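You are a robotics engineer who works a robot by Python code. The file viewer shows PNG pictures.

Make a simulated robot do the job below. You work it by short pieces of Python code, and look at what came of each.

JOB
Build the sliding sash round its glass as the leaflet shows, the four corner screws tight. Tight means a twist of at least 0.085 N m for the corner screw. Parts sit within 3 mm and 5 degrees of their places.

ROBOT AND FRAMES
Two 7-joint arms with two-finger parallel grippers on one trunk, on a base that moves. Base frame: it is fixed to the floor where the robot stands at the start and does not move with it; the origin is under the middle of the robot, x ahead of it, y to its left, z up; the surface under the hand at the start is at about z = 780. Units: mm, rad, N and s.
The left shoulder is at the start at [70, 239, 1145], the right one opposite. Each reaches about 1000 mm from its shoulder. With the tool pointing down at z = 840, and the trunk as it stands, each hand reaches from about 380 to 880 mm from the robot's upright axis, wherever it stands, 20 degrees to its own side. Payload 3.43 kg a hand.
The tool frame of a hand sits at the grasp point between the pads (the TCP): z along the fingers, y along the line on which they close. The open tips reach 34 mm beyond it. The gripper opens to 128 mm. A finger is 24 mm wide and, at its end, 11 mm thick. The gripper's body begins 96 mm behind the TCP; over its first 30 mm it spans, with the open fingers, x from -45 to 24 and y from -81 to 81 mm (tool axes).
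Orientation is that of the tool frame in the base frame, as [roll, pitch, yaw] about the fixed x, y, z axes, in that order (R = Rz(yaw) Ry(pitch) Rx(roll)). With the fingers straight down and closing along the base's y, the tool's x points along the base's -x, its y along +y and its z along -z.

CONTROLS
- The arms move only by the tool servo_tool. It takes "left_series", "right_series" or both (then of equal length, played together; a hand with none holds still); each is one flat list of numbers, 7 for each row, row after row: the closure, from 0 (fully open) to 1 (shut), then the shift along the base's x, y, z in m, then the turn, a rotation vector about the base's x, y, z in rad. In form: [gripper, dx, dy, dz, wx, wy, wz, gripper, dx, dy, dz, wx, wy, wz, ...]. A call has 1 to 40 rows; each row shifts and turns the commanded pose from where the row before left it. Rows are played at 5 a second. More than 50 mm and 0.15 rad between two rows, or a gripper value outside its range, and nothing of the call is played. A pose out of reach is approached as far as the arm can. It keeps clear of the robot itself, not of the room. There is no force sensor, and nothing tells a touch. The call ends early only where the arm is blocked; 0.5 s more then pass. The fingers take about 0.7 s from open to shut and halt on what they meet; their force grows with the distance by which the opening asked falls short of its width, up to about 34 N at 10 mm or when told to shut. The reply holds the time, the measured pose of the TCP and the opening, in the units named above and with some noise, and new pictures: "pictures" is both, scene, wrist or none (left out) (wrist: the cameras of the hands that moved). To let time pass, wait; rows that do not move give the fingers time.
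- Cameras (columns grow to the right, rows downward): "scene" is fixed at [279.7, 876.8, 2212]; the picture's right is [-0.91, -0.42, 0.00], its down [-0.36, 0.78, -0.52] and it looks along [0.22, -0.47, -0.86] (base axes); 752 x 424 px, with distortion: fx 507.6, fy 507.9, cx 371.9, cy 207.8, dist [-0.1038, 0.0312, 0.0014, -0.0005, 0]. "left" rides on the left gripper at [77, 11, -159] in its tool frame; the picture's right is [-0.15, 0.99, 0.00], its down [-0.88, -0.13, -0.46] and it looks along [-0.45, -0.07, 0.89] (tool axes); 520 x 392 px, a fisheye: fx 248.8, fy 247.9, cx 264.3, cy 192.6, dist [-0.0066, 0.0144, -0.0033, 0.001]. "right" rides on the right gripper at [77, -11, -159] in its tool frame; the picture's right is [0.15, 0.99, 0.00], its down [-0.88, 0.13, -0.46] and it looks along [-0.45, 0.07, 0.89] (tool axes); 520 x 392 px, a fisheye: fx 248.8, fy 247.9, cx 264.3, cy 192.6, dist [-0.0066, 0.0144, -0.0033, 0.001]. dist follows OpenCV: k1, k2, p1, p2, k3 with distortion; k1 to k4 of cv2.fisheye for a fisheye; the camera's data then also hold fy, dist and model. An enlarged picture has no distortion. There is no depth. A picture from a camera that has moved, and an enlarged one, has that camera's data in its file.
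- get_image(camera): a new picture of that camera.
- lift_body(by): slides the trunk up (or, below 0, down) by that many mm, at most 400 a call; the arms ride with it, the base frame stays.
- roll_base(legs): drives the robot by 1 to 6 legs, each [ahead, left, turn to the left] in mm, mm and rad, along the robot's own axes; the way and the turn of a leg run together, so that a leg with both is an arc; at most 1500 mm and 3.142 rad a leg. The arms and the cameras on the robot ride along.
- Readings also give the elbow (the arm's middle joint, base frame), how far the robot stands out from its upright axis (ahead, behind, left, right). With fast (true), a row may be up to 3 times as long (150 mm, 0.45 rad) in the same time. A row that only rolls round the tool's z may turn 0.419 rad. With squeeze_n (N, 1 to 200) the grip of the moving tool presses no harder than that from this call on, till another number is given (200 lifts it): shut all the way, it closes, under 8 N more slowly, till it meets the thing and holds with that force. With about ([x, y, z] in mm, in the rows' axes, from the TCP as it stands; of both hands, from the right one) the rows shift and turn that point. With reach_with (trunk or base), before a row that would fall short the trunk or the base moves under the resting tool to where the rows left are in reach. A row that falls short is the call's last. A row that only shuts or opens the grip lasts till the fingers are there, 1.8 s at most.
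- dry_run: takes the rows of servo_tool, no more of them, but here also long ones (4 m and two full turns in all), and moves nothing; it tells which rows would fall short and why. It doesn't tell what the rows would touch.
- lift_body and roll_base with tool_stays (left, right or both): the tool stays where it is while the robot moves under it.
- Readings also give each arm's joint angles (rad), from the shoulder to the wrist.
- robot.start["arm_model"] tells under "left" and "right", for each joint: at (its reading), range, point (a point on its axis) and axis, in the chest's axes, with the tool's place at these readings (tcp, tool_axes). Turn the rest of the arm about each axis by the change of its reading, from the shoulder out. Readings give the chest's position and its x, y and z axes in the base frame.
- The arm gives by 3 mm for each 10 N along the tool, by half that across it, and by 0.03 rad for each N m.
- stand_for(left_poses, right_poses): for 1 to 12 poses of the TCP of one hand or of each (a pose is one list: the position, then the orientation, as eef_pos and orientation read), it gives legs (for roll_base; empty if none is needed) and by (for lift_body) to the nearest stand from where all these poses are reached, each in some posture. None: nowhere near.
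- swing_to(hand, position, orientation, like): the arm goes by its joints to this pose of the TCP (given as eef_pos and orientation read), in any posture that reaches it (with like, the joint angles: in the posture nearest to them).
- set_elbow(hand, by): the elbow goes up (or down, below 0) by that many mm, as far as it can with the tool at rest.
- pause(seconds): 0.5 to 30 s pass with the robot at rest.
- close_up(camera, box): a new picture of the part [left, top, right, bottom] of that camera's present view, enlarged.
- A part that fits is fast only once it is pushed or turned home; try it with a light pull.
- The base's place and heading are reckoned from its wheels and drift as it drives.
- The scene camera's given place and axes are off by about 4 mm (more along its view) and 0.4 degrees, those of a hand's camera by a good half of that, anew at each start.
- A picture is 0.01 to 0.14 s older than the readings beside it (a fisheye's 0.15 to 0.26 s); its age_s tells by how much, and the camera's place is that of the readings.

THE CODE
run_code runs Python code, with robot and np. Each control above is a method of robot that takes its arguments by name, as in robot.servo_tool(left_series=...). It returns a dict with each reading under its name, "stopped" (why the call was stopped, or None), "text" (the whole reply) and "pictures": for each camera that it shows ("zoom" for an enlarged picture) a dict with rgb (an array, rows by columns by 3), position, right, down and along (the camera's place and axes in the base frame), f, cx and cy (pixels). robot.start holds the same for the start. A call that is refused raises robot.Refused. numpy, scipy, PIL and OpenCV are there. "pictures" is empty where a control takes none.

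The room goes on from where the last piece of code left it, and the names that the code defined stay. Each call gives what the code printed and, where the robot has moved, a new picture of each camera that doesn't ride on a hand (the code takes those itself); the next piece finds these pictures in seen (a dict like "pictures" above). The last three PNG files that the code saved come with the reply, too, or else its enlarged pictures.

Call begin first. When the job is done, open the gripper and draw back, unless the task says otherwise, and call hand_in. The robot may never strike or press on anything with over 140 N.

Request:
begin()

```text
The code runs in /workdir/runs/start0.
t: 0.0
left_eef_pos: [617.6, 321.0, 1100.3]
left_orientation: [3.141, -0.001, -3.14]
left_opening: 128.3
left_joint angles: [1.716, 0.808, -1.257, 1.606, -1.449, 1.981, -2.302]
left_elbow: [386.3, 527.0, 1202.7]
right_eef_pos: [559.2, -224.7, 1145.7]
right_orientation: [3.142, -0.001, -3.141]
right_opening: 128.1
right_joint angles: [1.794, 0.695, -1.218, 1.772, -1.283, 2.011, -1.97]
right_elbow: [406.4, -488.8, 1233.7]
trunk travel left (down, up): [-625.0, 315.0]
robot x, y, heading: [2.1, -1.7, -0.003]
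stands out: [676.0, 299.0, 611.0, 572.0]
chest position: [5.0, 0.4, 1143.2]
chest axes: [[1.0, 0.0, -0.0043], [0.0, 1.0, -0.0003], [0.0043, 0.0003, 1.0]]
at 0 s; pictures: scene
```

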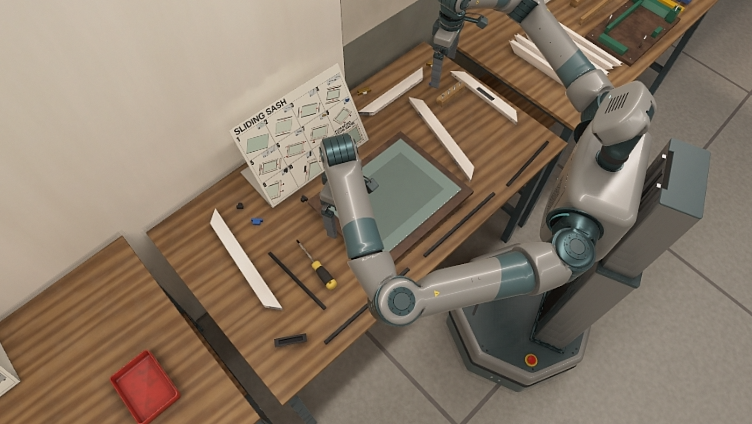

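```python
from PIL import Image
import cv2
def sv(name,p):
    Image.fromarray(p['rgb']).save(name)
r=robot.close_up(camera='scene',box=[220,55,380,215]); sv('a.png',r['pictures']['zoom'])
print(r['text']); print(r['pictures']['zoom']['rgb'].shape)
r=robot.get_image(camera='left'); sv('b.png',r['pictures']['left']); print(r['text'])
r=robot.get_image(camera='right'); sv('c.png',r['pictures']['right'])
print(r['pictures']['right'].keys())
print(robot.start['arm_model'])
```

```text
2.58 times; it has an f, cx and cy of its own
(421, 752, 3)
taken
dict_keys(['position', 'right', 'down', 'along', 'f', 'cx', 'cy', 'fy', 'dist', 'model', 'age_s', 'rgb'])
{'left': {'at': [1.71479, 0.80809, -1.25646, 1.60605, -1.44932, 1.98112, -2.30139], 'range': [[-1.15192, 2.96706], [-0.40143, 2.56563], [-2.56563, 2.56563], [0.03491, 2.51327], [-2.86234, 2.86234], [-2.00713, 2.00713], [-3.00197, 3.00197]], 'point': [[65.1, 163.0, 0.7], [65.1, 239.1, 0.7], [152.9, 332.0, 13.9], [378.5, 527.4, 57.8], [467.2, 476.7, 105.1], [606.8, 320.5, 197.4], [607.2, 320.5, 142.4]], 'axis': [[0.0, -1.0, -0.0003], [-0.1478, -0.0003, 0.989], [-0.6833, -0.7229, -0.1023], [0.3617, -0.2134, -0.9076], [-0.6097, 0.6823, -0.4034], [0.7439, 0.6682, 0.0057], [-0.0075, -0.0002, 1.0]], 'slides': [False, False, False, False, False, False, False], 'tcp': [608.5, 320.6, -38.6], 'tool_axes': [[-1.0, -0.0012, -0.0075], [-0.0012, 1.0, 0.0002], [0.0075, 0.0002, -1.0]]}, 'right': {'at': [1.79367, 0.69516, -1.21807, 1.77116, -1.28282, 2.01044, -1.97013], 'range': [[-1.15192, 2.96706], [-0.40143, 2.56563], [-2.56563, 2.56563], [0.03491, 2.51327], [-2.86234, 2.86234], [-2.00713, 2.00713], [-3.00197, 3.00197]], 'point': [[65.1, -163.6, 0.6], [65.1, -239.8, 0.6], [161.2, -322.1, 22.8], [402.2, -490.7, 90.0], [467.0, -416.7, 144.8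], [546.8, -225.9, 242.8], [547.2, -225.9, 187.8]], 'axis': [[0.0, -1.0, -0.0003], [0.2253, 0.0003, -0.9743], [0.7482, -0.6406, 0.1728], [-0.427, -0.2656, 0.8644], [0.3488, 0.8336, 0.4284], [-0.9212, 0.3891, -0.007], [0.0077, 0.0002, -1.0]], 'slides': [False, False, False, False, False, False, False], 'tcp': [548.6, -225.9, 6.8], 'tool_axes': [[-1.0, 0.0003, -0.0077], [0.0003, 1.0, 0.0002], [0.0077, 0.0002, -1.0]]}}
at 0 s; pictures: a.png, b.png, c.png
```

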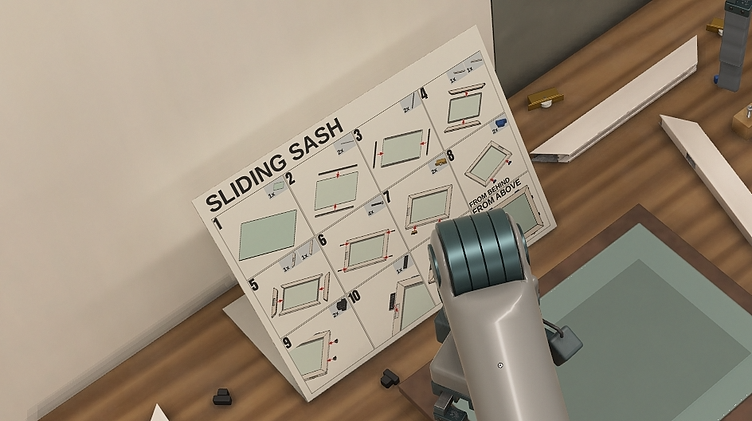

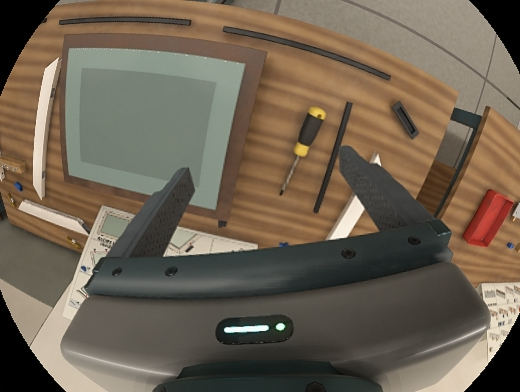

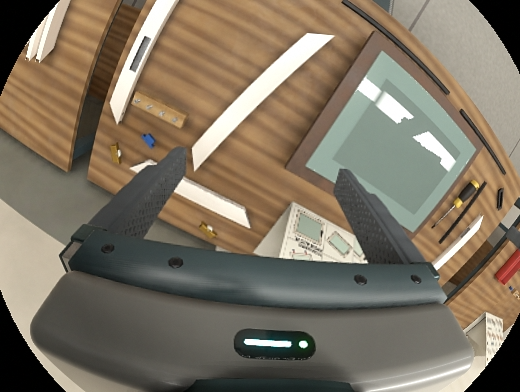

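```python
from scipy.spatial.transform import Rotation as Rot
import time, json
np.set_printoptions(precision=3,suppress=True,linewidth=150)
print(robot.start.keys())
print({k:v for k,v in robot.start['pictures']['scene'].items() if k!='rgb'})
def zoom(cam,box,name=None):
    r=robot.close_up(camera=cam,box=[int(b) for b in box]); p=r['pictures']['zoom']
    if name: sv(name,p)
    return p
p=zoom('scene',[330,30,560,160],'a.png'); print({k:v for k,v in p.items() if k!='rgb'})
p=zoom('scene',[170,180,400,360],'b.png')
p=zoom('scene',[340,120,570,290],'c.png')
```

```text
dict_keys(['stopped', 'text', 't', 'left_eef_pos', 'left_orientation', 'left_opening', 'left_joint angles', 'left_elbow', 'right_eef_pos', 'right_orientation', 'right_opening', 'right_joint angles', 'right_elbow', 'trunk travel left (down, up)', 'robot x, y, heading', 'stands out', 'chest position', 'chest axes', 'pictures', 'arm_model'])
{'position': array([ 279.7,  876.8, 2212. ]), 'right': array([-0.907, -0.422,  0.   ]), 'down': array([-0.361,  0.777, -0.516]), 'along': array([ 0.217, -0.468, -0.857]), 'f': 507.6, 'cx': 371.9, 'cy': 207.8, 'fy': 507.9, 'dist': array([-0.104,  0.031,  0.001, -0.001,  0.   ]), 'model': 'radial', 'age_s': 0.045}
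{'position': array([ 279.7,  876.8, 2212. ]), 'right': array([-0.907, -0.422,  0.   ]), 'down': array([-0.361,  0.777, -0.516]), 'along': array([ 0.217, -0.468, -0.857]), 'f': 1580.5, 'cx': 140.7, 'cy': 569.5, 'age_s': 0.045}
at 0 s; pictures: a.png, b.png, c.png
```

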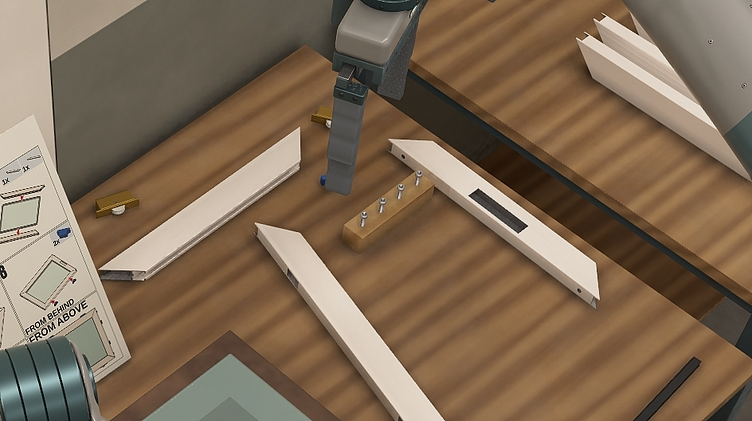

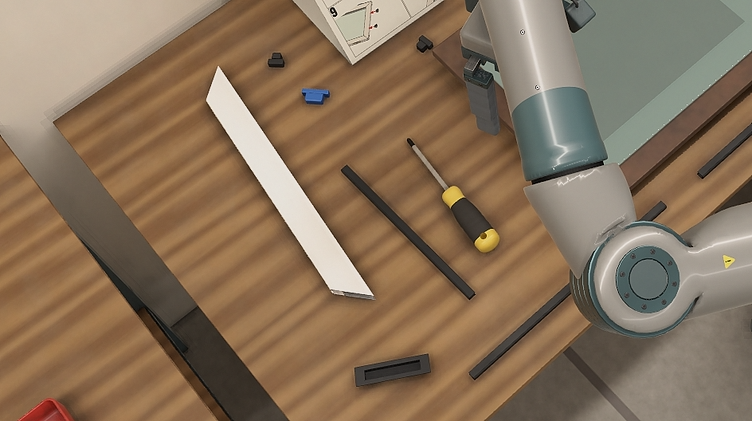

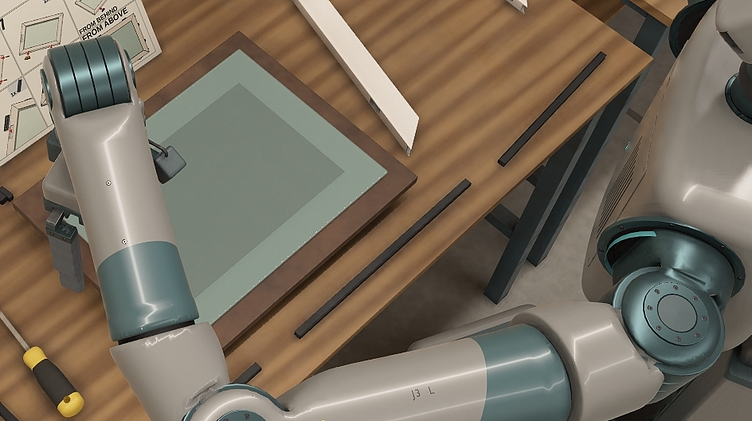

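```python
H = '''
import numpy as np, cv2, time
from PIL import Image, ImageDraw
from scipy.spatial.transform import Rotation as Rot
def sv(name,p):
    Image.fromarray(p['rgb'] if isinstance(p,dict) else p).save(name)
def camR(p): return np.array([p['right'],p['down'],p['along']]).T
def ray(p,u,v):
    K=np.array([[p['f'],0,p['cx']],[0,p.get('fy',p['f']),p['cy']],[0,0,1.]])
    pt=np.array([[[u,v]]],float)
    m=p.get('model')
    if m is None: x=np.array([(u-K[0,2])/K[0,0],(v-K[1,2])/K[1,1]])
    elif m=='radial': x=cv2.undistortPoints(pt,K,np.array(p['dist'],float))[0,0]
    else: x=cv2.fisheye.undistortPoints(pt,K,np.array(p['dist'],float))[0,0]
    d=camR(p)@np.array([x[0],x[1],1.]); return d/np.linalg.norm(d)
def bp(p,u,v,z=780):
    d=ray(p,u,v); o=np.array(p['position']); return o+d*(z-o[2])/d[2]
def bplane(p,u,v,P0,n):
    d=ray(p,u,v); o=np.array(p['position']); return o+d*np.dot(np.array(P0)-o,n)/np.dot(d,n)
def proj(p,P):
    P=np.atleast_2d(np.array(P,float)); X=(P-np.array(p['position']))@camR(p)
    K=np.array([[p['f'],0,p['cx']],[0,p.get('fy',p['f']),p['cy']],[0,0,1.]])
    m=p.get('model')
    if m is None: return np.c_[K[0,0]*X[:,0]/X[:,2]+K[0,2],K[1,1]*X[:,1]/X[:,2]+K[1,2]]
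    if m=='radial': return cv2.projectPoints(X.reshape(-1,1,3),np.zeros(3),np.zeros(3),K,np.array(p['dist'],float))[0][:,0]
    r=np.hypot(X[:,0],X[:,1])+1e-12; th=np.arctan2(r,X[:,2]); k=p['dist']
    td=th*(1+k[0]*th**2+k[1]*th**4+k[2]*th**6+k[3]*th**8)
    return np.c_[K[0,0]*td*X[:,0]/r+K[0,2],K[1,1]*td*X[:,1]/r+K[1,2]]
def tri(obs):
    A=np.zeros((3,3)); b=np.zeros(3); L=[]
    for p,u,v in obs:
        d=ray(p,u,v); o=np.array(p['position']); M=np.eye(3)-np.outer(d,d); A+=M; b+=M@o; L.append((M,o))
    X=np.linalg.solve(A,b); return X,[round(float(np.linalg.norm(M@(X-o))),2) for M,o in L]
'''
open('/workdir/h.py','w').write(H); exec(H)
S=robot.start['pictures']['scene']
for n,(u,v) in dict(leaf_bl=(275,208),leaf_br=(368,140),mat1=(400,132),mat2=(473,192),mat3=(308,200),tab1=(146,233),tab2=(283,404),tab3=(565,143),tab4=(424,42),driver=(325,277),tip=(297,241),handle=(291,341),stileA=(215,209),stileB=(280,308),blue=(257,221),blk=(240,206),blk2=(304,199),screws=(449,94)).items(): print(n,bp(S,u,v))
print(robot.start['text'])
```

```text
leaf_bl [933.354 230.362 780.   ]
leaf_br [ 775.744 -156.905  780.   ]
mat1 [ 686.185 -239.53   780.   ]
mat2 [ 360.402 -105.436  780.   ]
mat3 [849.009 156.943 780.   ]
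tab1 [1270.907  491.666  780.   ]
tab2 [600.279 758.252 780.   ]
tab3 [ 122.622 -451.015  780.   ]
tab4 [ 786.39  -728.305  780.   ]
driver [669.199 378.319 780.   ]
tip [807.147 306.536 780.   ]
handle [665.789 596.155 780.   ]
stileA [1113.803  318.35   780.   ]
stileB [744.14 523.24 780.  ]
blue [961.717 298.004 780.   ]
blk [1043.719  273.03   780.   ]
blk2 [863.036 159.12  780.   ]
screws [ 589.767 -493.337  780.   ]
t: 0.0
left_eef_pos: [617.6, 321.0, 1100.3]
left_orientation: [3.141, -0.001, -3.14]
left_opening: 128.3
left_joint angles: [1.716, 0.808, -1.257, 1.606, -1.449, 1.981, -2.302]
left_elbow: [386.3, 527.0, 1202.7]
right_eef_pos: [559.2, -224.7, 1145.7]
right_orientation: [3.142, -0.001, -3.141]
right_opening: 128.1
right_joint angles: [1.794, 0.695, -1.218, 1.772, -1.283, 2.011, -1.97]
right_elbow: [406.4, -488.8, 1233.7]
trunk travel left (down, up): [-625.0, 315.0]
robot x, y, heading: [2.1, -1.7, -0.003]
stands out: [676.0, 299.0, 611.0, 572.0]
chest position: [5.0, 0.4, 1143.2]
chest axes: [[1.0, 0.0, -0.0043], [0.0, 1.0, -0.0003], [0.0043, 0.0003, 1.0]]
at 0 s; pictures: none, as the robot has not moved
```

```python
H2='''
ST=dict(robot.start) if 'ST' not in globals() else ST
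GR={'left':0.,'right':0.} if 'GR' not in globals() else GR
def upd(r):
    for k,v in r.items():
        if k not in('pictures',): ST[k]=v
    if r.get('stopped'): print('STOPPED:',r['stopped'])
    return r
def pose(h): return np.array(ST[h+'_eef_pos'],float),Rot.from_euler('xyz',ST[h+'_orientation']).as_matrix()
def Rz(a): return Rot.from_euler('z',a,degrees=True).as_matrix()
def Ry(a): return Rot.from_euler('y',a,degrees=True).as_matrix()
def Rx(a): return Rot.from_euler('x',a,degrees=True).as_matrix()
R0=np.diag([-1.,1,-1])
def Rd(yaw,tilt=0): return Rz(yaw)@Ry(-tilt)@R0   # tilt>0: fingers point toward +x(yaw)
def eul(R): return Rot.from_matrix(R).as_euler('xyz').tolist()
def rv(R): return Rot.from_matrix(R).as_rotvec()
def rows_to(p0,Ra,p1,Rb,g,step=40,rstep=0.13,n=None):
    d=np.array(p1,float)-p0; w=rv(Rb@Ra.T)
    if n is None: n=max(1,int(np.ceil(max(np.linalg.norm(d)/step,np.linalg.norm(w)/rstep))))
    return [[g,*(d/n/1000),*(w/n)] for i in range(n)]
def play(h,rows,**kw):
    kw.setdefault('pictures','none')
    for i in range(0,len(rows),40):
        r=upd(robot.servo_tool(**{h+'_series':[float(x) for row in rows[i:i+40] for x in row]},**kw))
        if r.get('stopped'): break
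    return r
def mv0(h,p=None,R=None,step=40,rstep=0.13,**kw):
    p0,Ra=pose(h)
    if p is None:p=p0
    if R is None:R=Ra
    r=play(h,rows_to(p0,Ra,p,R,GR[h],step,rstep),**kw)
    p1,Rb=pose(h); print(h,'at',p1,'err',p1-p,np.degrees(rv(Rb@R.T)),'op',ST[h+'_opening'],'t',ST['t']); return r
def img(cam,name=None):
    p=robot.get_image(camera=cam)['pictures'][cam]
    if name: sv(name,p)
    return p
def zoom(cam,box,name=None):
    r=robot.close_up(camera=cam,box=[int(b) for b in box]); p=r['pictures']['zoom']
    if name: sv(name,p)
    return p
'''
open('/workdir/h2.py','w').write(H2); exec(H2)
r=mv0('left',[560,560,1150],Rd(0)); print(r['text'])
r=mv0('right',[680,-20,1060],Rd(-10,35)); print(r['text'])
pr=img('right','a.png')
```

```text
left at [ 557.9  561.3 1151.1] err [-2.1  1.3  1.1] [-0.091  0.057  0.091] op 128.3 t 2.8
t: 2.8
left_eef_pos: [557.9, 561.3, 1151.1]
left_orientation: [-3.14, -0.001, -3.14]
left_opening: 128.3
left_joint angles: [2.096, 1.14, -1.66, 1.405, -1.414, 1.988, -2.852]
left_elbow: [252.0, 615.6, 1247.1]
right_eef_pos: [558.1, -224.1, 1146.8]
right_orientation: [-3.14, -0.001, -3.141]
right_opening: 128.1
right_joint angles: [1.791, 0.695, -1.218, 1.77, -1.285, 2.009, -1.97]
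right_elbow: [406.9, -491.1, 1234.5]
left joints allow a turn about the tool's z of: [0.0, -5.934]
trunk travel left (down, up): [-625.0, 315.0]
robot x, y, heading: [2.1, -1.7, -0.003]
stands out: [612.0, 299.0, 685.0, 571.0]
chest position: [4.3, 1.7, 1145.3]
chest axes: [[1.0, 0.0, -0.0038], [0.0, 1.0, -0.0009], [0.0038, 0.0009, 1.0]]
right at [ 679.   -20.5 1060.6] err [-1.  -0.5  0.6] [0.112 0.205 0.163] op 128.1 t 5.2
t: 5.2
left_eef_pos: [558.2, 561.6, 1151.0]
left_orientation: [-3.14, -0.001, -3.14]
left_opening: 128.3
left_joint angles: [2.131, 1.134, -1.705, 1.401, -1.396, 1.977, -2.854]
left_elbow: [251.4, 614.7, 1249.7]
right_eef_pos: [679.0, -20.5, 1060.6]
right_orientation: [3.14, 0.607, 2.969]
right_opening: 128.1
right_joint angles: [1.843, 0.291, -1.618, 1.768, -1.92, 1.592, -1.501]
right_elbow: [473.2, -330.5, 1253.5]
right joints allow a turn about the tool's z of: [4.712, -1.571]
trunk travel left (down, up): [-625.0, 315.0]
robot x, y, heading: [2.1, -1.7, -0.003]
stands out: [720.0, 299.0, 686.0, 388.0]
chest position: [5.0, 2.5, 1143.0]
chest axes: [[1.0, 0.0001, -0.0041], [-0.0001, 1.0, -0.002], [0.0041, 0.002, 1.0]]
at 5 s; pictures: scene, a.png
```

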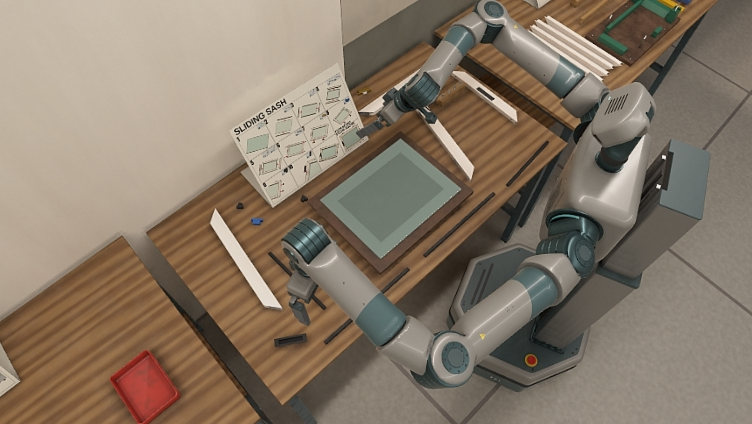

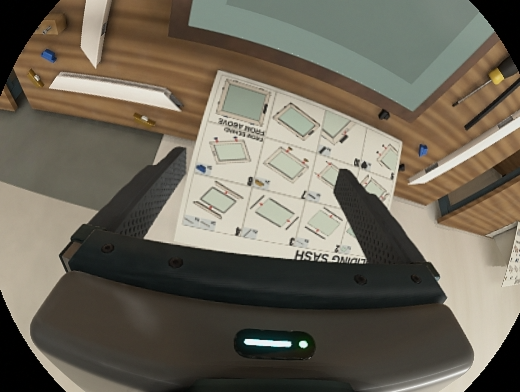

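```python
r=mv0('right',[700,70,1030],Rd(-21.6,48))
pr=img('right','a.png')
```

```text
right at [ 699.1   69.9 1029.5] err [-0.9 -0.1 -0.5] [-0.168 -0.256 -0.389] op 128.1 t 6.4
at 6 s; pictures: scene, a.png
```

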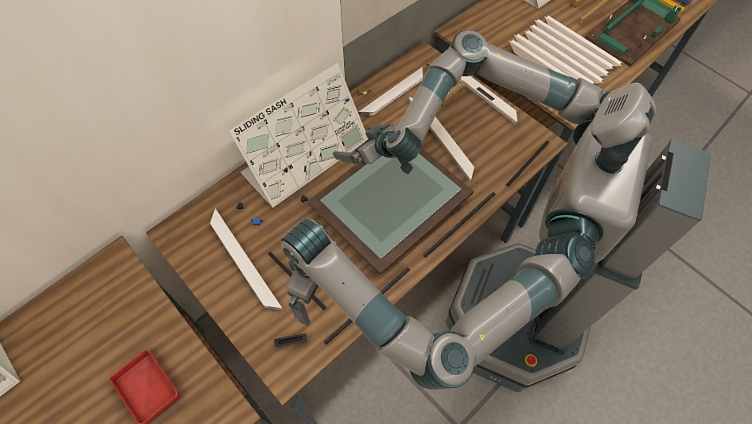

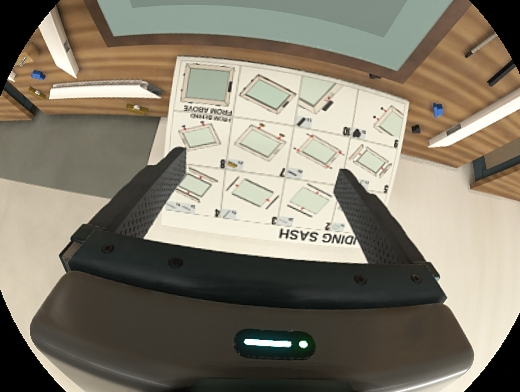

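```python
r=mv0('right',[735,75,1050],Rd(-21.6,68))
pr=img('right','a.png')
p=zoom('right',[150,0,420,200]); print(p['rgb'].shape)
sv('b.png',p['rgb'][::-1,::-1].copy())
```

```text
right at [ 735.9   74.2 1049.5] err [ 0.9 -0.8 -0.5] [0.048 0.217 0.282] op 128.1 t 7.6
(520, 520, 3)
at 8 s; pictures: scene, a.png, b.png
```

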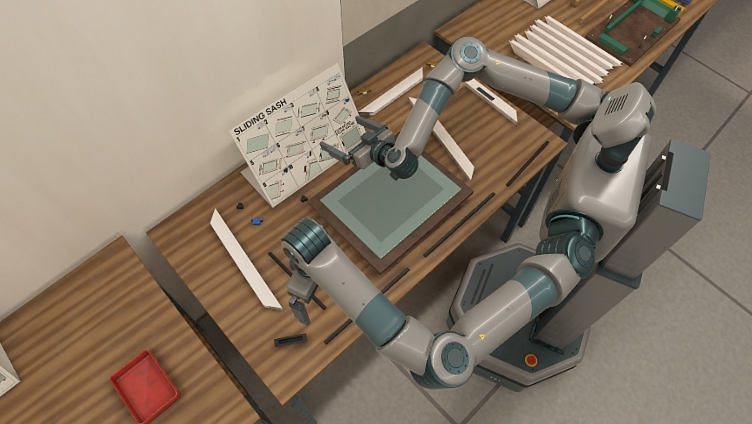

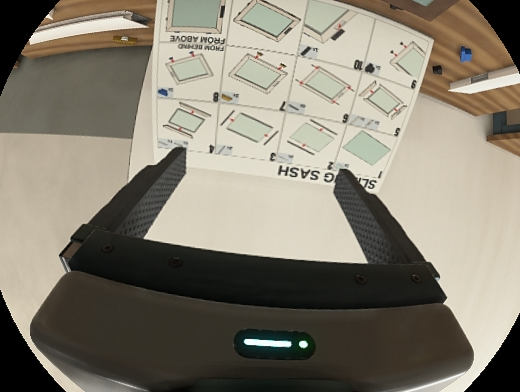

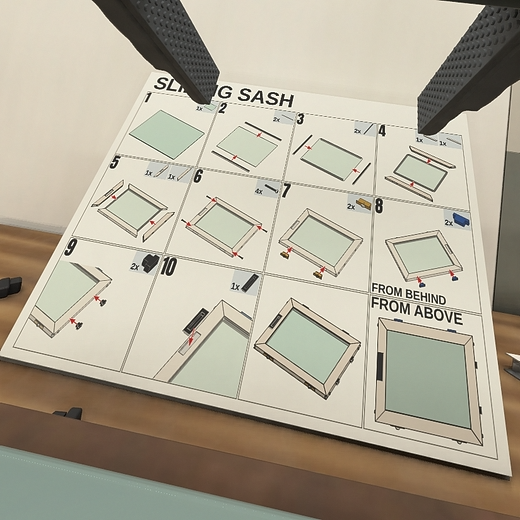

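```python
def z180(box,cam='right'):
    return zoom(cam,box)['rgb'][::-1,::-1].copy()
def grid(ims,n):
    h=max(i.shape[0] for i in ims); w=max(i.shape[1] for i in ims)
    G=np.zeros((h*((len(ims)+n-1)//n),w*n,3),np.uint8)
    for k,i in enumerate(ims): G[k//n*h:k//n*h+i.shape[0],k%n*w:k%n*w+i.shape[1]]=i
    return G
def cb(u,v,s): return [max(0,u-s),max(0,v-s),u+s,v+s]
sv('a.png',grid([z180(cb(312,140,36)),z180(cb(250,130,36))],2))
sv('b.png',grid([z180(cb(187,126,36)),z180(cb(385,102,36))],2))
sv('c.png',grid([z180(cb(325,88,38)),z180(cb(257,75,40))],2))
```

```text
at 8 s; pictures: a.png, b.png, c.png
```

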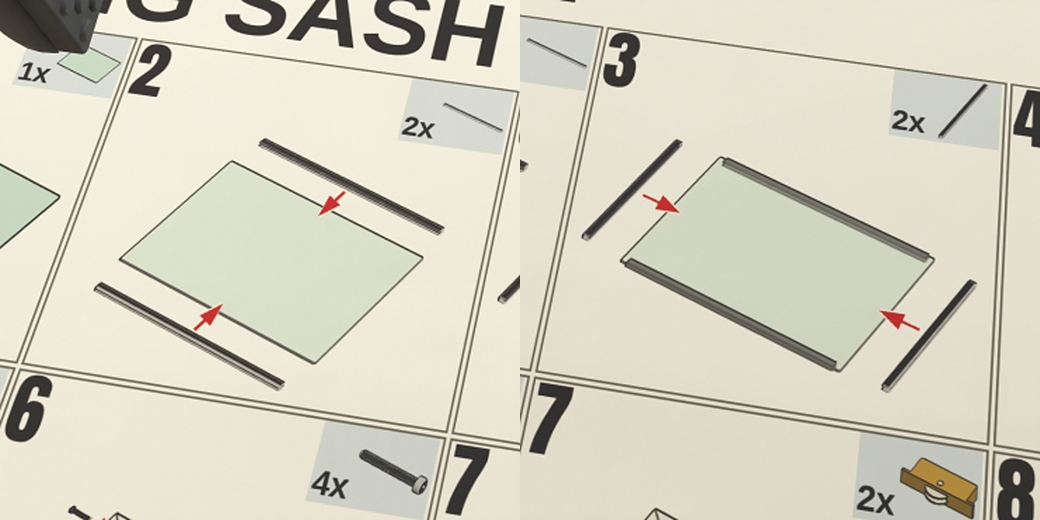

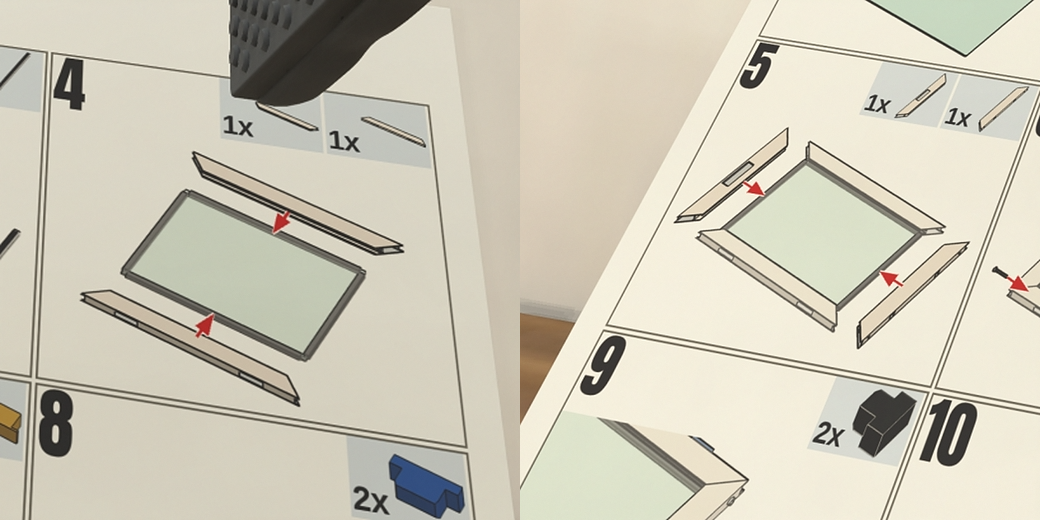

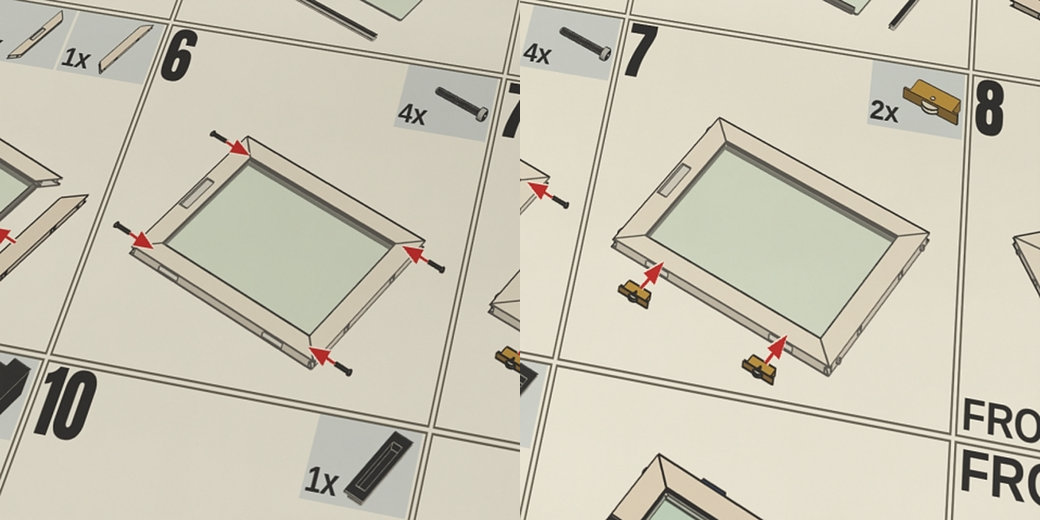

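```python
sv('a.png',grid([z180(cb(190,70,38)),z180(cb(398,57,36))],2))
r=mv0('right',[725,75,1020],Rd(-21.6,55))
pr=img('right','b.png')
```

```text
right at [ 725.    77.2 1020.5] err [0.  2.2 0.5] [0.068 0.03  0.155] op 128.1 t 9.1
at 9 s; pictures: scene, a.png, b.png
```

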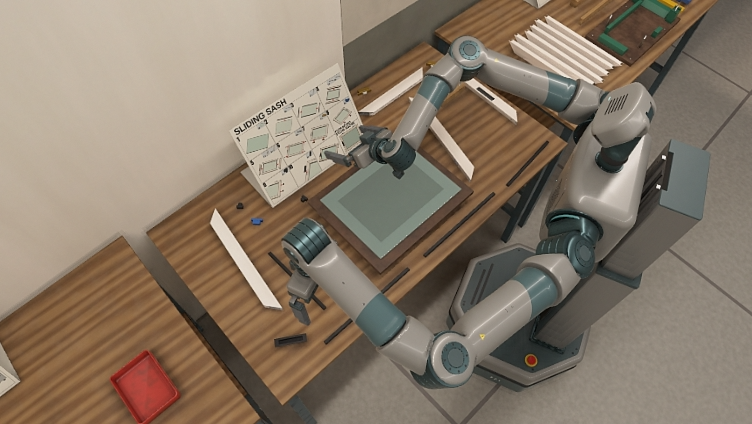

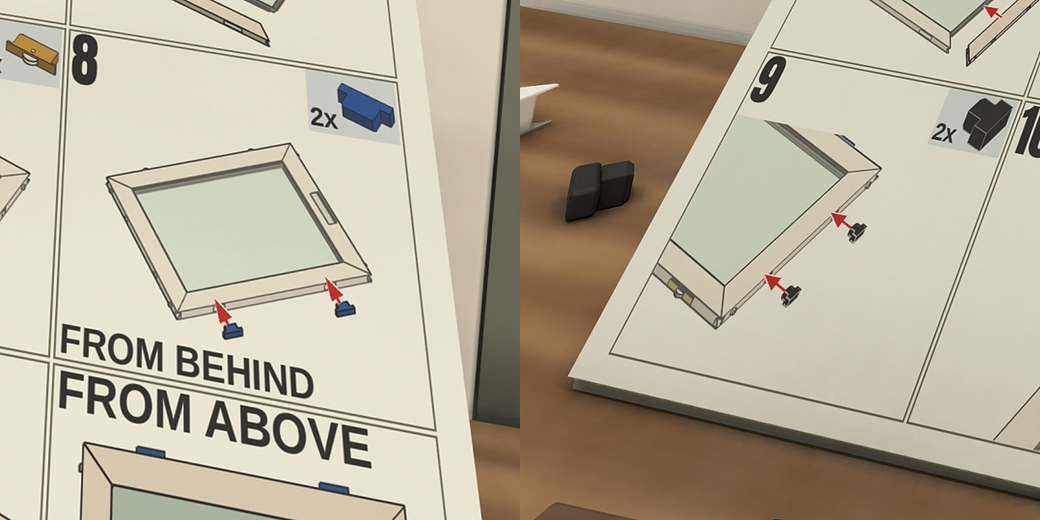

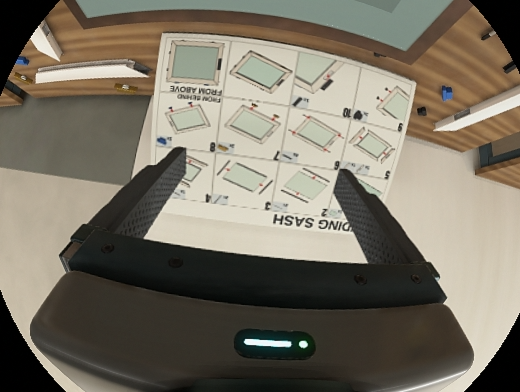

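```python
sv('a.png',grid([z180(cb(325,80,38)),z180(cb(261,73,38))],2))
sv('b.png',grid([z180(cb(195,64,36)),z180(cb(385,104,30))],2))
```

```text
at 9 s; pictures: a.png, b.png
```

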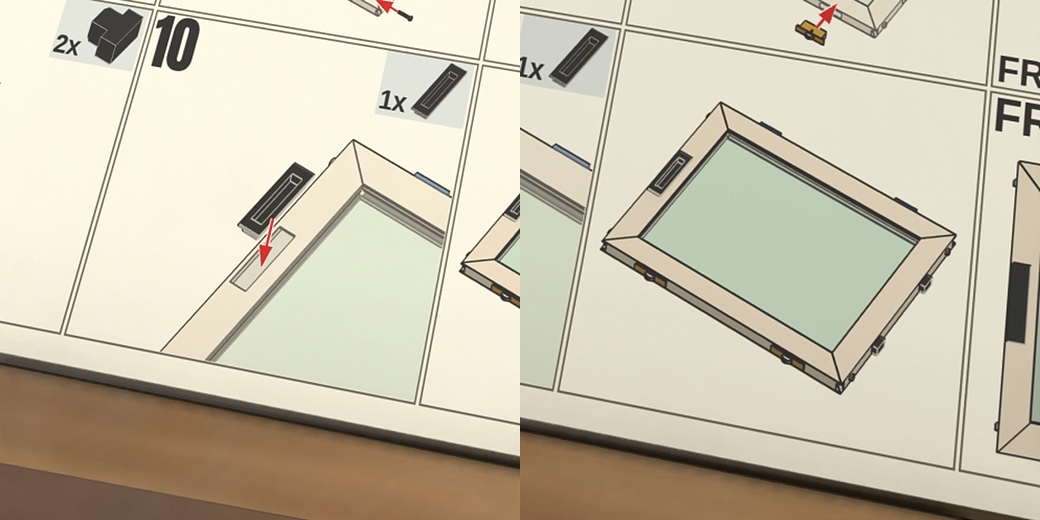

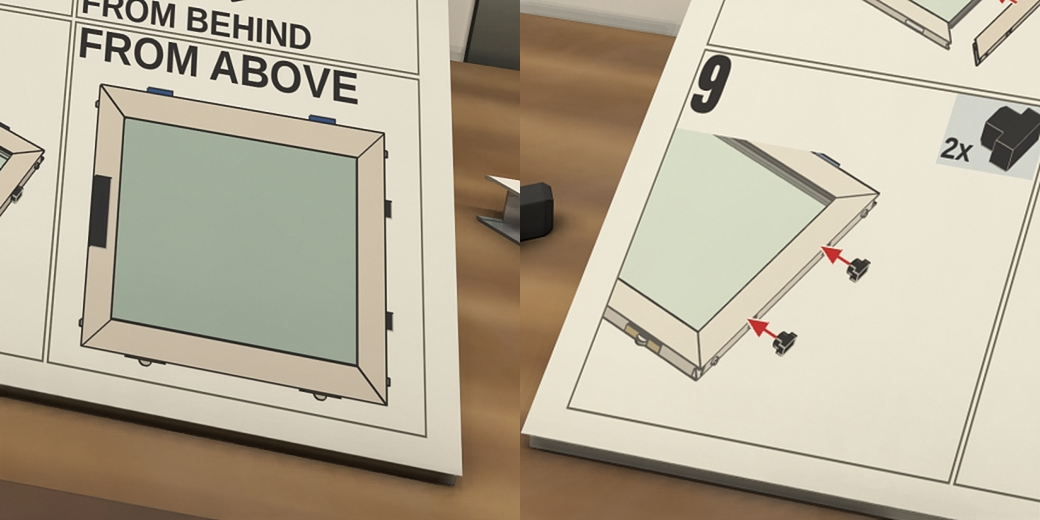

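```python
r=mv0('right',[560,-220,1100],Rd(0,0))
L=[]
for i in range(8):
    r=upd(robot.pause(seconds=0.5)); L.append(list(r['right_eef_pos'])+list(r['right_orientation'])+list(r['left_eef_pos']))
print(np.array(L))
p=img('right'); P,R=pose('right')
print(R.T@(p['position']-P), R.T@camR(p), p['position'], p['right'].tolist(),p['f'],p['dist'].tolist())
r=robot.get_image(camera='right'); print(r.keys())
p=zoom('scene',[290,120,490,290],'a.png')
```

```text
right at [ 561.5 -221.1 1100.2] err [ 1.5 -1.1  0.2] [-0.206 -0.172  0.091] op 128.1 t 11.8
[[ 561.7   -221.1   1099.9     -3.138    0.003   -3.14   558.2    561.2   1151.2  ]
 [ 561.6   -221.1   1099.8     -3.138    0.003   -3.14   558.1    561.2   1151.2  ]
 [ 561.6   -221.1   1099.8     -3.138    0.003   -3.14   558.1    561.2   1151.2  ]
 [ 561.6   -221.1   1099.8     -3.138    0.003   -3.14   558.1    561.2   1151.2  ]
 [ 561.6   -221.1   1099.8     -3.138    0.003   -3.14   558.1    561.2   1151.2  ]
 [ 561.6   -221.1   1099.8     -3.138    0.003   -3.14   558.1    561.2   1151.2  ]
 [ 561.6   -221.1   1099.8     -3.138    0.003   -3.14   558.1    561.2   1151.2  ]
 [ 561.6   -221.1   1099.8     -3.138    0.003   -3.14   558.1    561.2   1151.2  ]]
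[  76.336   -9.952 -159.895] [[ 0.147 -0.881 -0.449]
 [ 0.989  0.131  0.067]
 [-0.001 -0.455  0.891]] [ 484.8 -230.6 1259.5] [-0.1487, 0.9889, -0.0032] 248.8 [-0.0066, 0.0144, -0.0033, 0.001]
dict_keys(['stopped', 'text', 'taken', 'pictures'])
at 16 s; pictures: scene, a.png
```

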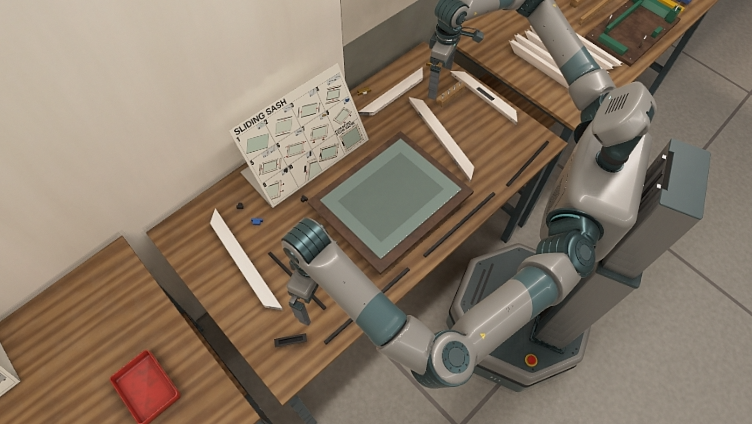

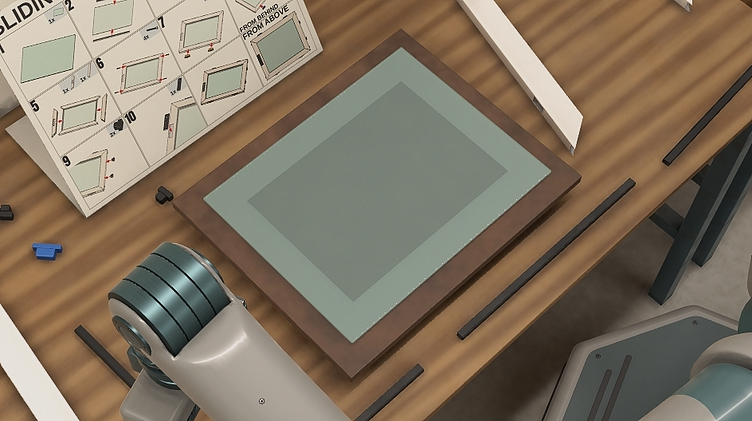

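```python
r=mv0('left',[520,330,1150],Rd(0,0))
r=upd(robot.roll_base(legs=[[0,0,-0.374],[0,250,0]])); print(r['text'])
```

```text
left at [ 521.1  329.  1150.4] err [ 1.1 -1.   0.4] [0.149 0.057 0.091] op 128.3 t 17.6
t: 20.4
left_eef_pos: [702.4, 340.3, 1149.8]
left_orientation: [-3.137, -0.002, 2.758]
left_opening: 128.3
left_joint angles: [2.107, 0.953, -1.625, 1.859, -1.157, 1.843, -2.187]
left_elbow: [594.3, 643.7, 1283.0]
right_eef_pos: [532.9, -184.0, 1100.9]
right_orientation: [-3.134, 0.005, 2.759]
right_opening: 128.1
right_joint angles: [1.885, 0.747, -1.484, 1.836, -1.271, 1.794, -2.011]
right_elbow: [267.9, -386.2, 1252.6]
trunk travel left (down, up): [-627.0, 313.0]
robot x, y, heading: [94.7, 230.3, -0.38]
stands out: [612.0, 299.0, 651.0, 573.0]
chest position: [101.6, 233.3, 1146.1]
chest axes: [[0.9274, -0.374, -0.0039], [0.374, 0.9274, -0.0051], [0.0055, 0.0033, 1.0]]
at 20 s; pictures: scene
```

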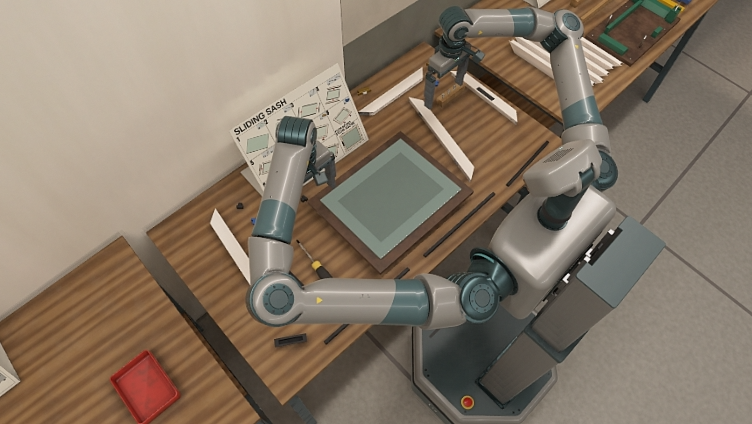

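```python
H3='''
TA=21.6 if 'TA' not in globals() else TA
TO=np.zeros(3) if 'TO' not in globals() else TO   # T = Rz(TA) @ base + TO
def toT(p): return Rz(TA)@np.array(p,float)+TO
def pose(h): return toT(ST[h+'_eef_pos']),Rz(TA)@Rot.from_euler('xyz',ST[h+'_orientation']).as_matrix()
def rowsB(rows):
    Q=Rz(-TA); return [float(x) for r in rows for x in [r[0],*(Q@np.array(r[1:4])),*(Q@np.array(r[4:7]))]]
def play(h,rows,**kw):
    kw.setdefault('pictures','none')
    for i in range(0,len(rows),40):
        r=upd(robot.servo_tool(**{h+'_series':rowsB(rows[i:i+40])},**kw))
        if r.get('stopped'): break
    return r
HE={} if 'HE' not in globals() else HE
def camT(p,cam):
    q=dict(p); Q=Rz(TA)
    q['position']=toT(p['position'])
    for k in('right','down','along'): q[k]=Q@np.array(p[k])
    q['raw']=(q['position'].copy(),camR(q)); q['cam']=cam
    if cam in('left','right'): q['tool']=pose(cam)
    return fixcam(q)
def fixcam(q):
    if q['cam'] in HE:
        dt,dr=HE[q['cam']]; P,R=q['raw']
        q['position']=P+R@dt; R2=R@Rot.from_rotvec(dr).as_matrix()
        q['right'],q['down'],q['along']=R2.T
    return q
def img(cam,name=None):
    p=camT(robot.get_image(camera=cam)['pictures'][cam],cam)
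    if name: sv(name,p)
    return p
def zoom(cam,box,name=None):
    r=robot.close_up(camera=cam,box=[int(b) for b in box]); p=camT(r['pictures']['zoom'],cam)
    if name: sv(name,p)
    return p
def ortho(p,x0,x1,y0,y1,z,s=2.):
    # top-down picture: up = +x, left = +y
    xs=x1-(np.arange(int((x1-x0)*s))+.5)/s; ys=y1-(np.arange(int((y1-y0)*s))+.5)/s
    X,Y=np.meshgrid(xs,ys,indexing='ij'); P=np.c_[X.ravel(),Y.ravel(),np.full(X.size,z)]
    uv=proj(p,P).astype(np.float32)
    uv[((P-p['position'])@p['along'])<=0]=-10
    return cv2.remap(p['rgb'],uv[:,0].reshape(X.shape),uv[:,1].reshape(X.shape),cv2.INTER_CUBIC)
def grid(ims,n):
    ims=[i['rgb'] if isinstance(i,dict) else i for i in ims]
    h=max(i.shape[0] for i in ims); w=max(i.shape[1] for i in ims)
    G=np.zeros((h*((len(ims)+n-1)//n),w*n,3),np.uint8)
    for k,i in enumerate(ims): G[k//n*h:k//n*h+i.shape[0],k%n*w:k%n*w+i.shape[1]]=i
    return G
def zat(cam,P,s,p=None,name=None):
    if p is None: p=img(cam)
    u,v=proj(p,P)[0]; W,Hh=(752,424) if cam=='scene' else (520,392)
    u=min(max(u,s),W-s); v=min(max(v,s),Hh-s)
    return zoom(cam,[round(u-s),round(v-s),round(u+s),round(v+s)],name)
'''
open('/workdir/h3.py','w').write(H3); exec(H3)
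print(pose('left'),pose('right'))
r=mv0('right',[560,130,1050],Rd(0,0))
r=mv0('left',[560,480,1050],Rd(0,0))
pr=img('right'); pl=img('left')
sv('a.png',grid([pl,pr],2))
for p in(pl,pr):
    P,R=p['tool']; print(R.T@(p['position']-P))
sv('b.png',ortho(pr,250,800,-150,550,780,1.5))
sv('c.png',ortho(pl,250,800,100,900,780,1.3))
```

```text
(array([ 527.802,  574.974, 1149.8  ]), array([[-1.   ,  0.007, -0.002],
       [ 0.007,  1.   , -0.005],
       [ 0.002, -0.005, -1.   ]])) (array([ 563.213,   25.095, 1100.9  ]), array([[-1.   ,  0.006,  0.005],
       [ 0.006,  1.   , -0.008],
       [-0.005, -0.008, -1.   ]]))
right at [ 561.105  127.941 1048.   ] err [ 1.105 -2.059 -2.   ] [-0.034  0.286  0.195] op 128.1 t 21.6
left at [ 559.867  478.503 1050.   ] err [-0.133 -1.497  0.   ] [-0.091  0.057  0.309] op 128.3 t 23.2
[  76.649   10.399 -159.94 ]
[  76.127   -8.725 -159.367]
at 23 s; pictures: scene, a.png, b.png, c.png
```

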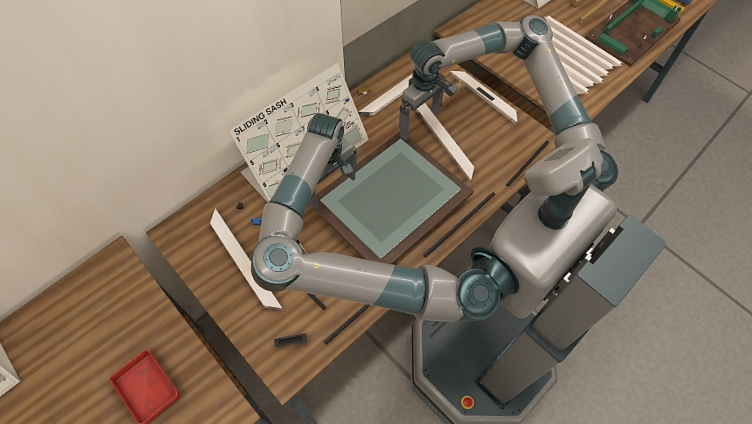

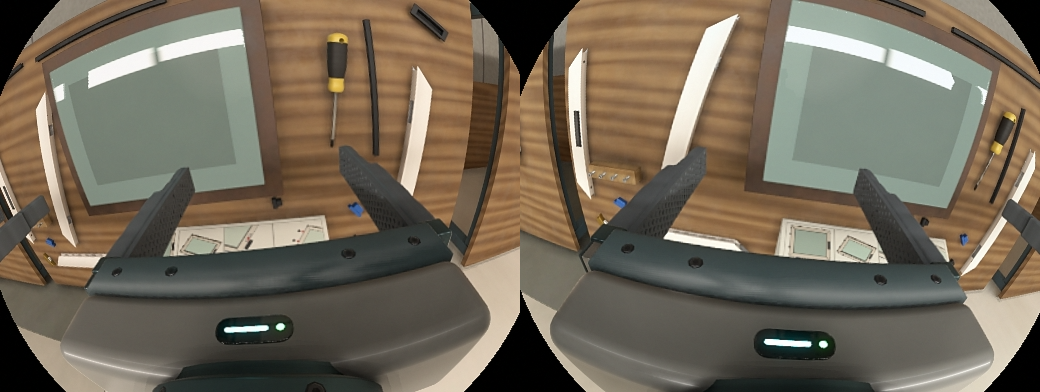

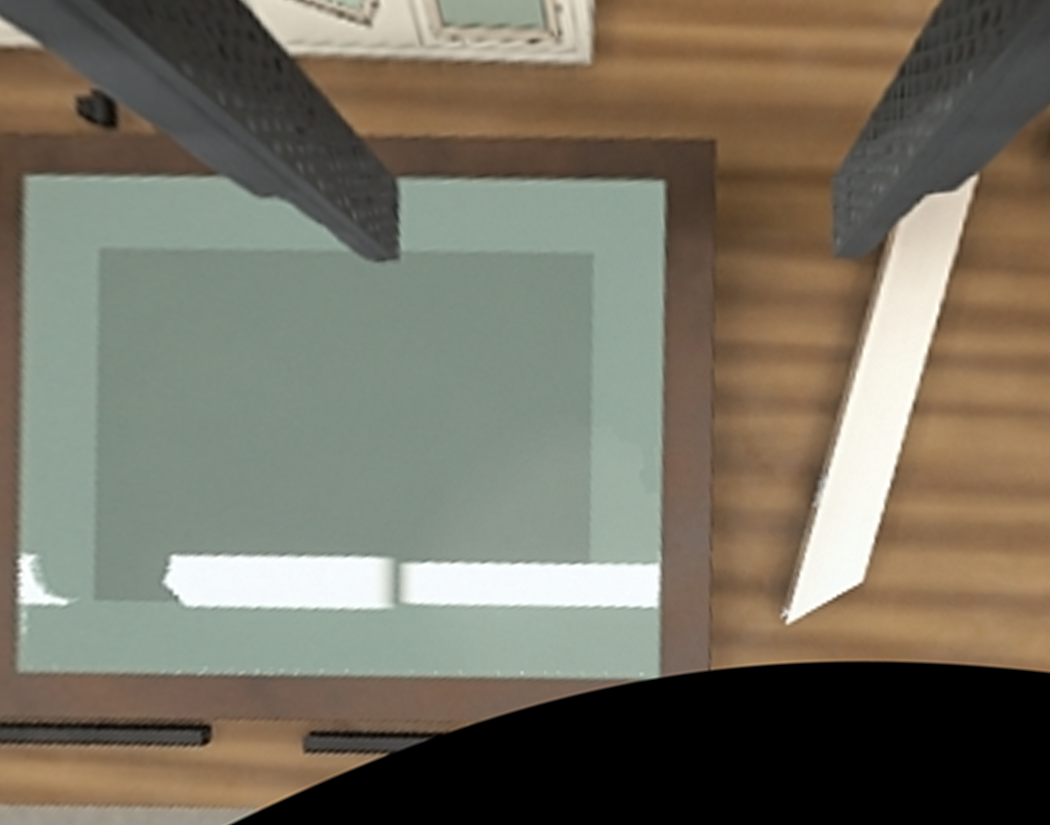

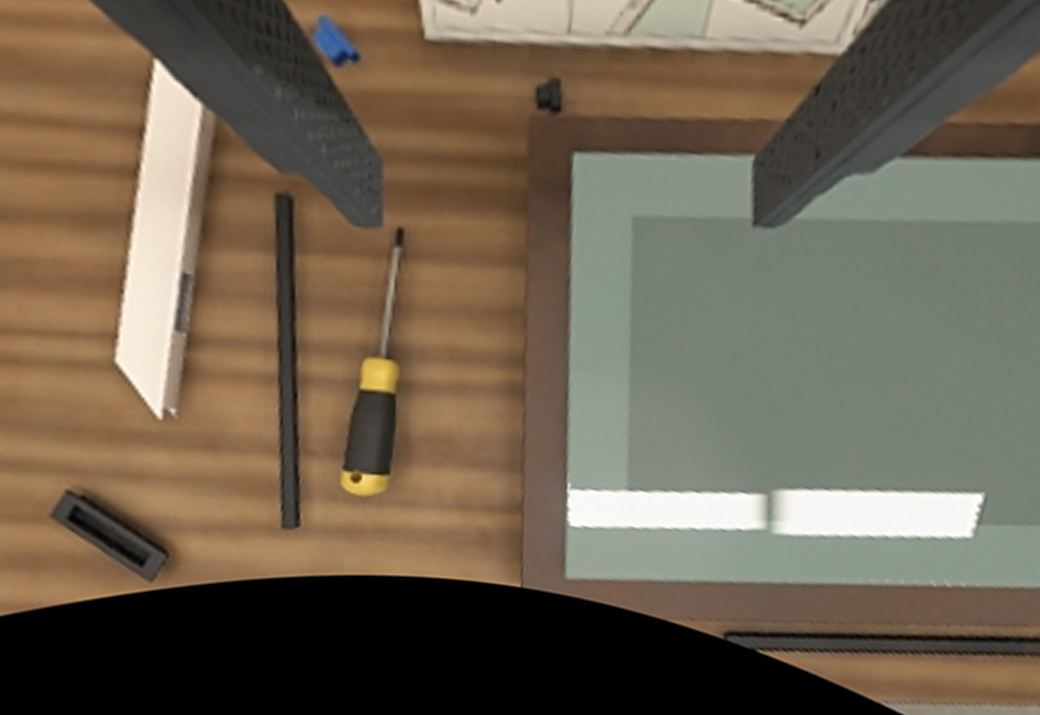

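```python
def bpo(p,u,v,x1,y1,s,z=780): return np.array([x1-v/s,y1-u/s,z])
def tri2(a,b):
    return tri([(pr,*proj(pr,a)[0]),(pl,*proj(pl,b)[0])])
print('glass far-left',tri2(bpo(pr,24,176,800,550,1.5),bpo(pl,574,153,800,900,1.3)))
print('glass near-left',tri2(bpo(pr,17,671,800,550,1.5),bpo(pl,566,578,800,900,1.3)))
print('pad far-left',tri2(bpo(pr,100,250,800,550,1.5),bpo(pl,633,217,800,900,1.3)))
print('gasket',tri2(bpo(pr,208,735,800,550,1.5),bpo(pl,1000,643,800,900,1.3)))
r=mv0('left',[560,560,1100],Rd(0,0))
r=mv0('right',[560,-40,1020],Rd(60,30))
pr=img('right','a.png')
```

```text
glass far-left (array([648.98 , 463.57 , 852.469]), [0.19, 0.19])
glass near-left (array([375.587, 468.6  , 851.126]), [0.9, 0.9])
pad far-left (array([609.478, 425.088, 848.274]), [0.17, 0.17])
gasket (array([383.778, 285.263, 964.935]), [1.74, 1.74])
left at [ 560.632  558.61  1099.4  ] err [ 0.632 -1.39  -0.6  ] [-0.263  0.115 -0.378] op 128.3 t 24.4
right at [ 560.7    -13.651 1024.3  ] err [ 0.7   26.349  4.3  ] [-2.071  4.398 -8.78 ] op 128.1 t 27.3
at 27 s; pictures: scene, a.png
```

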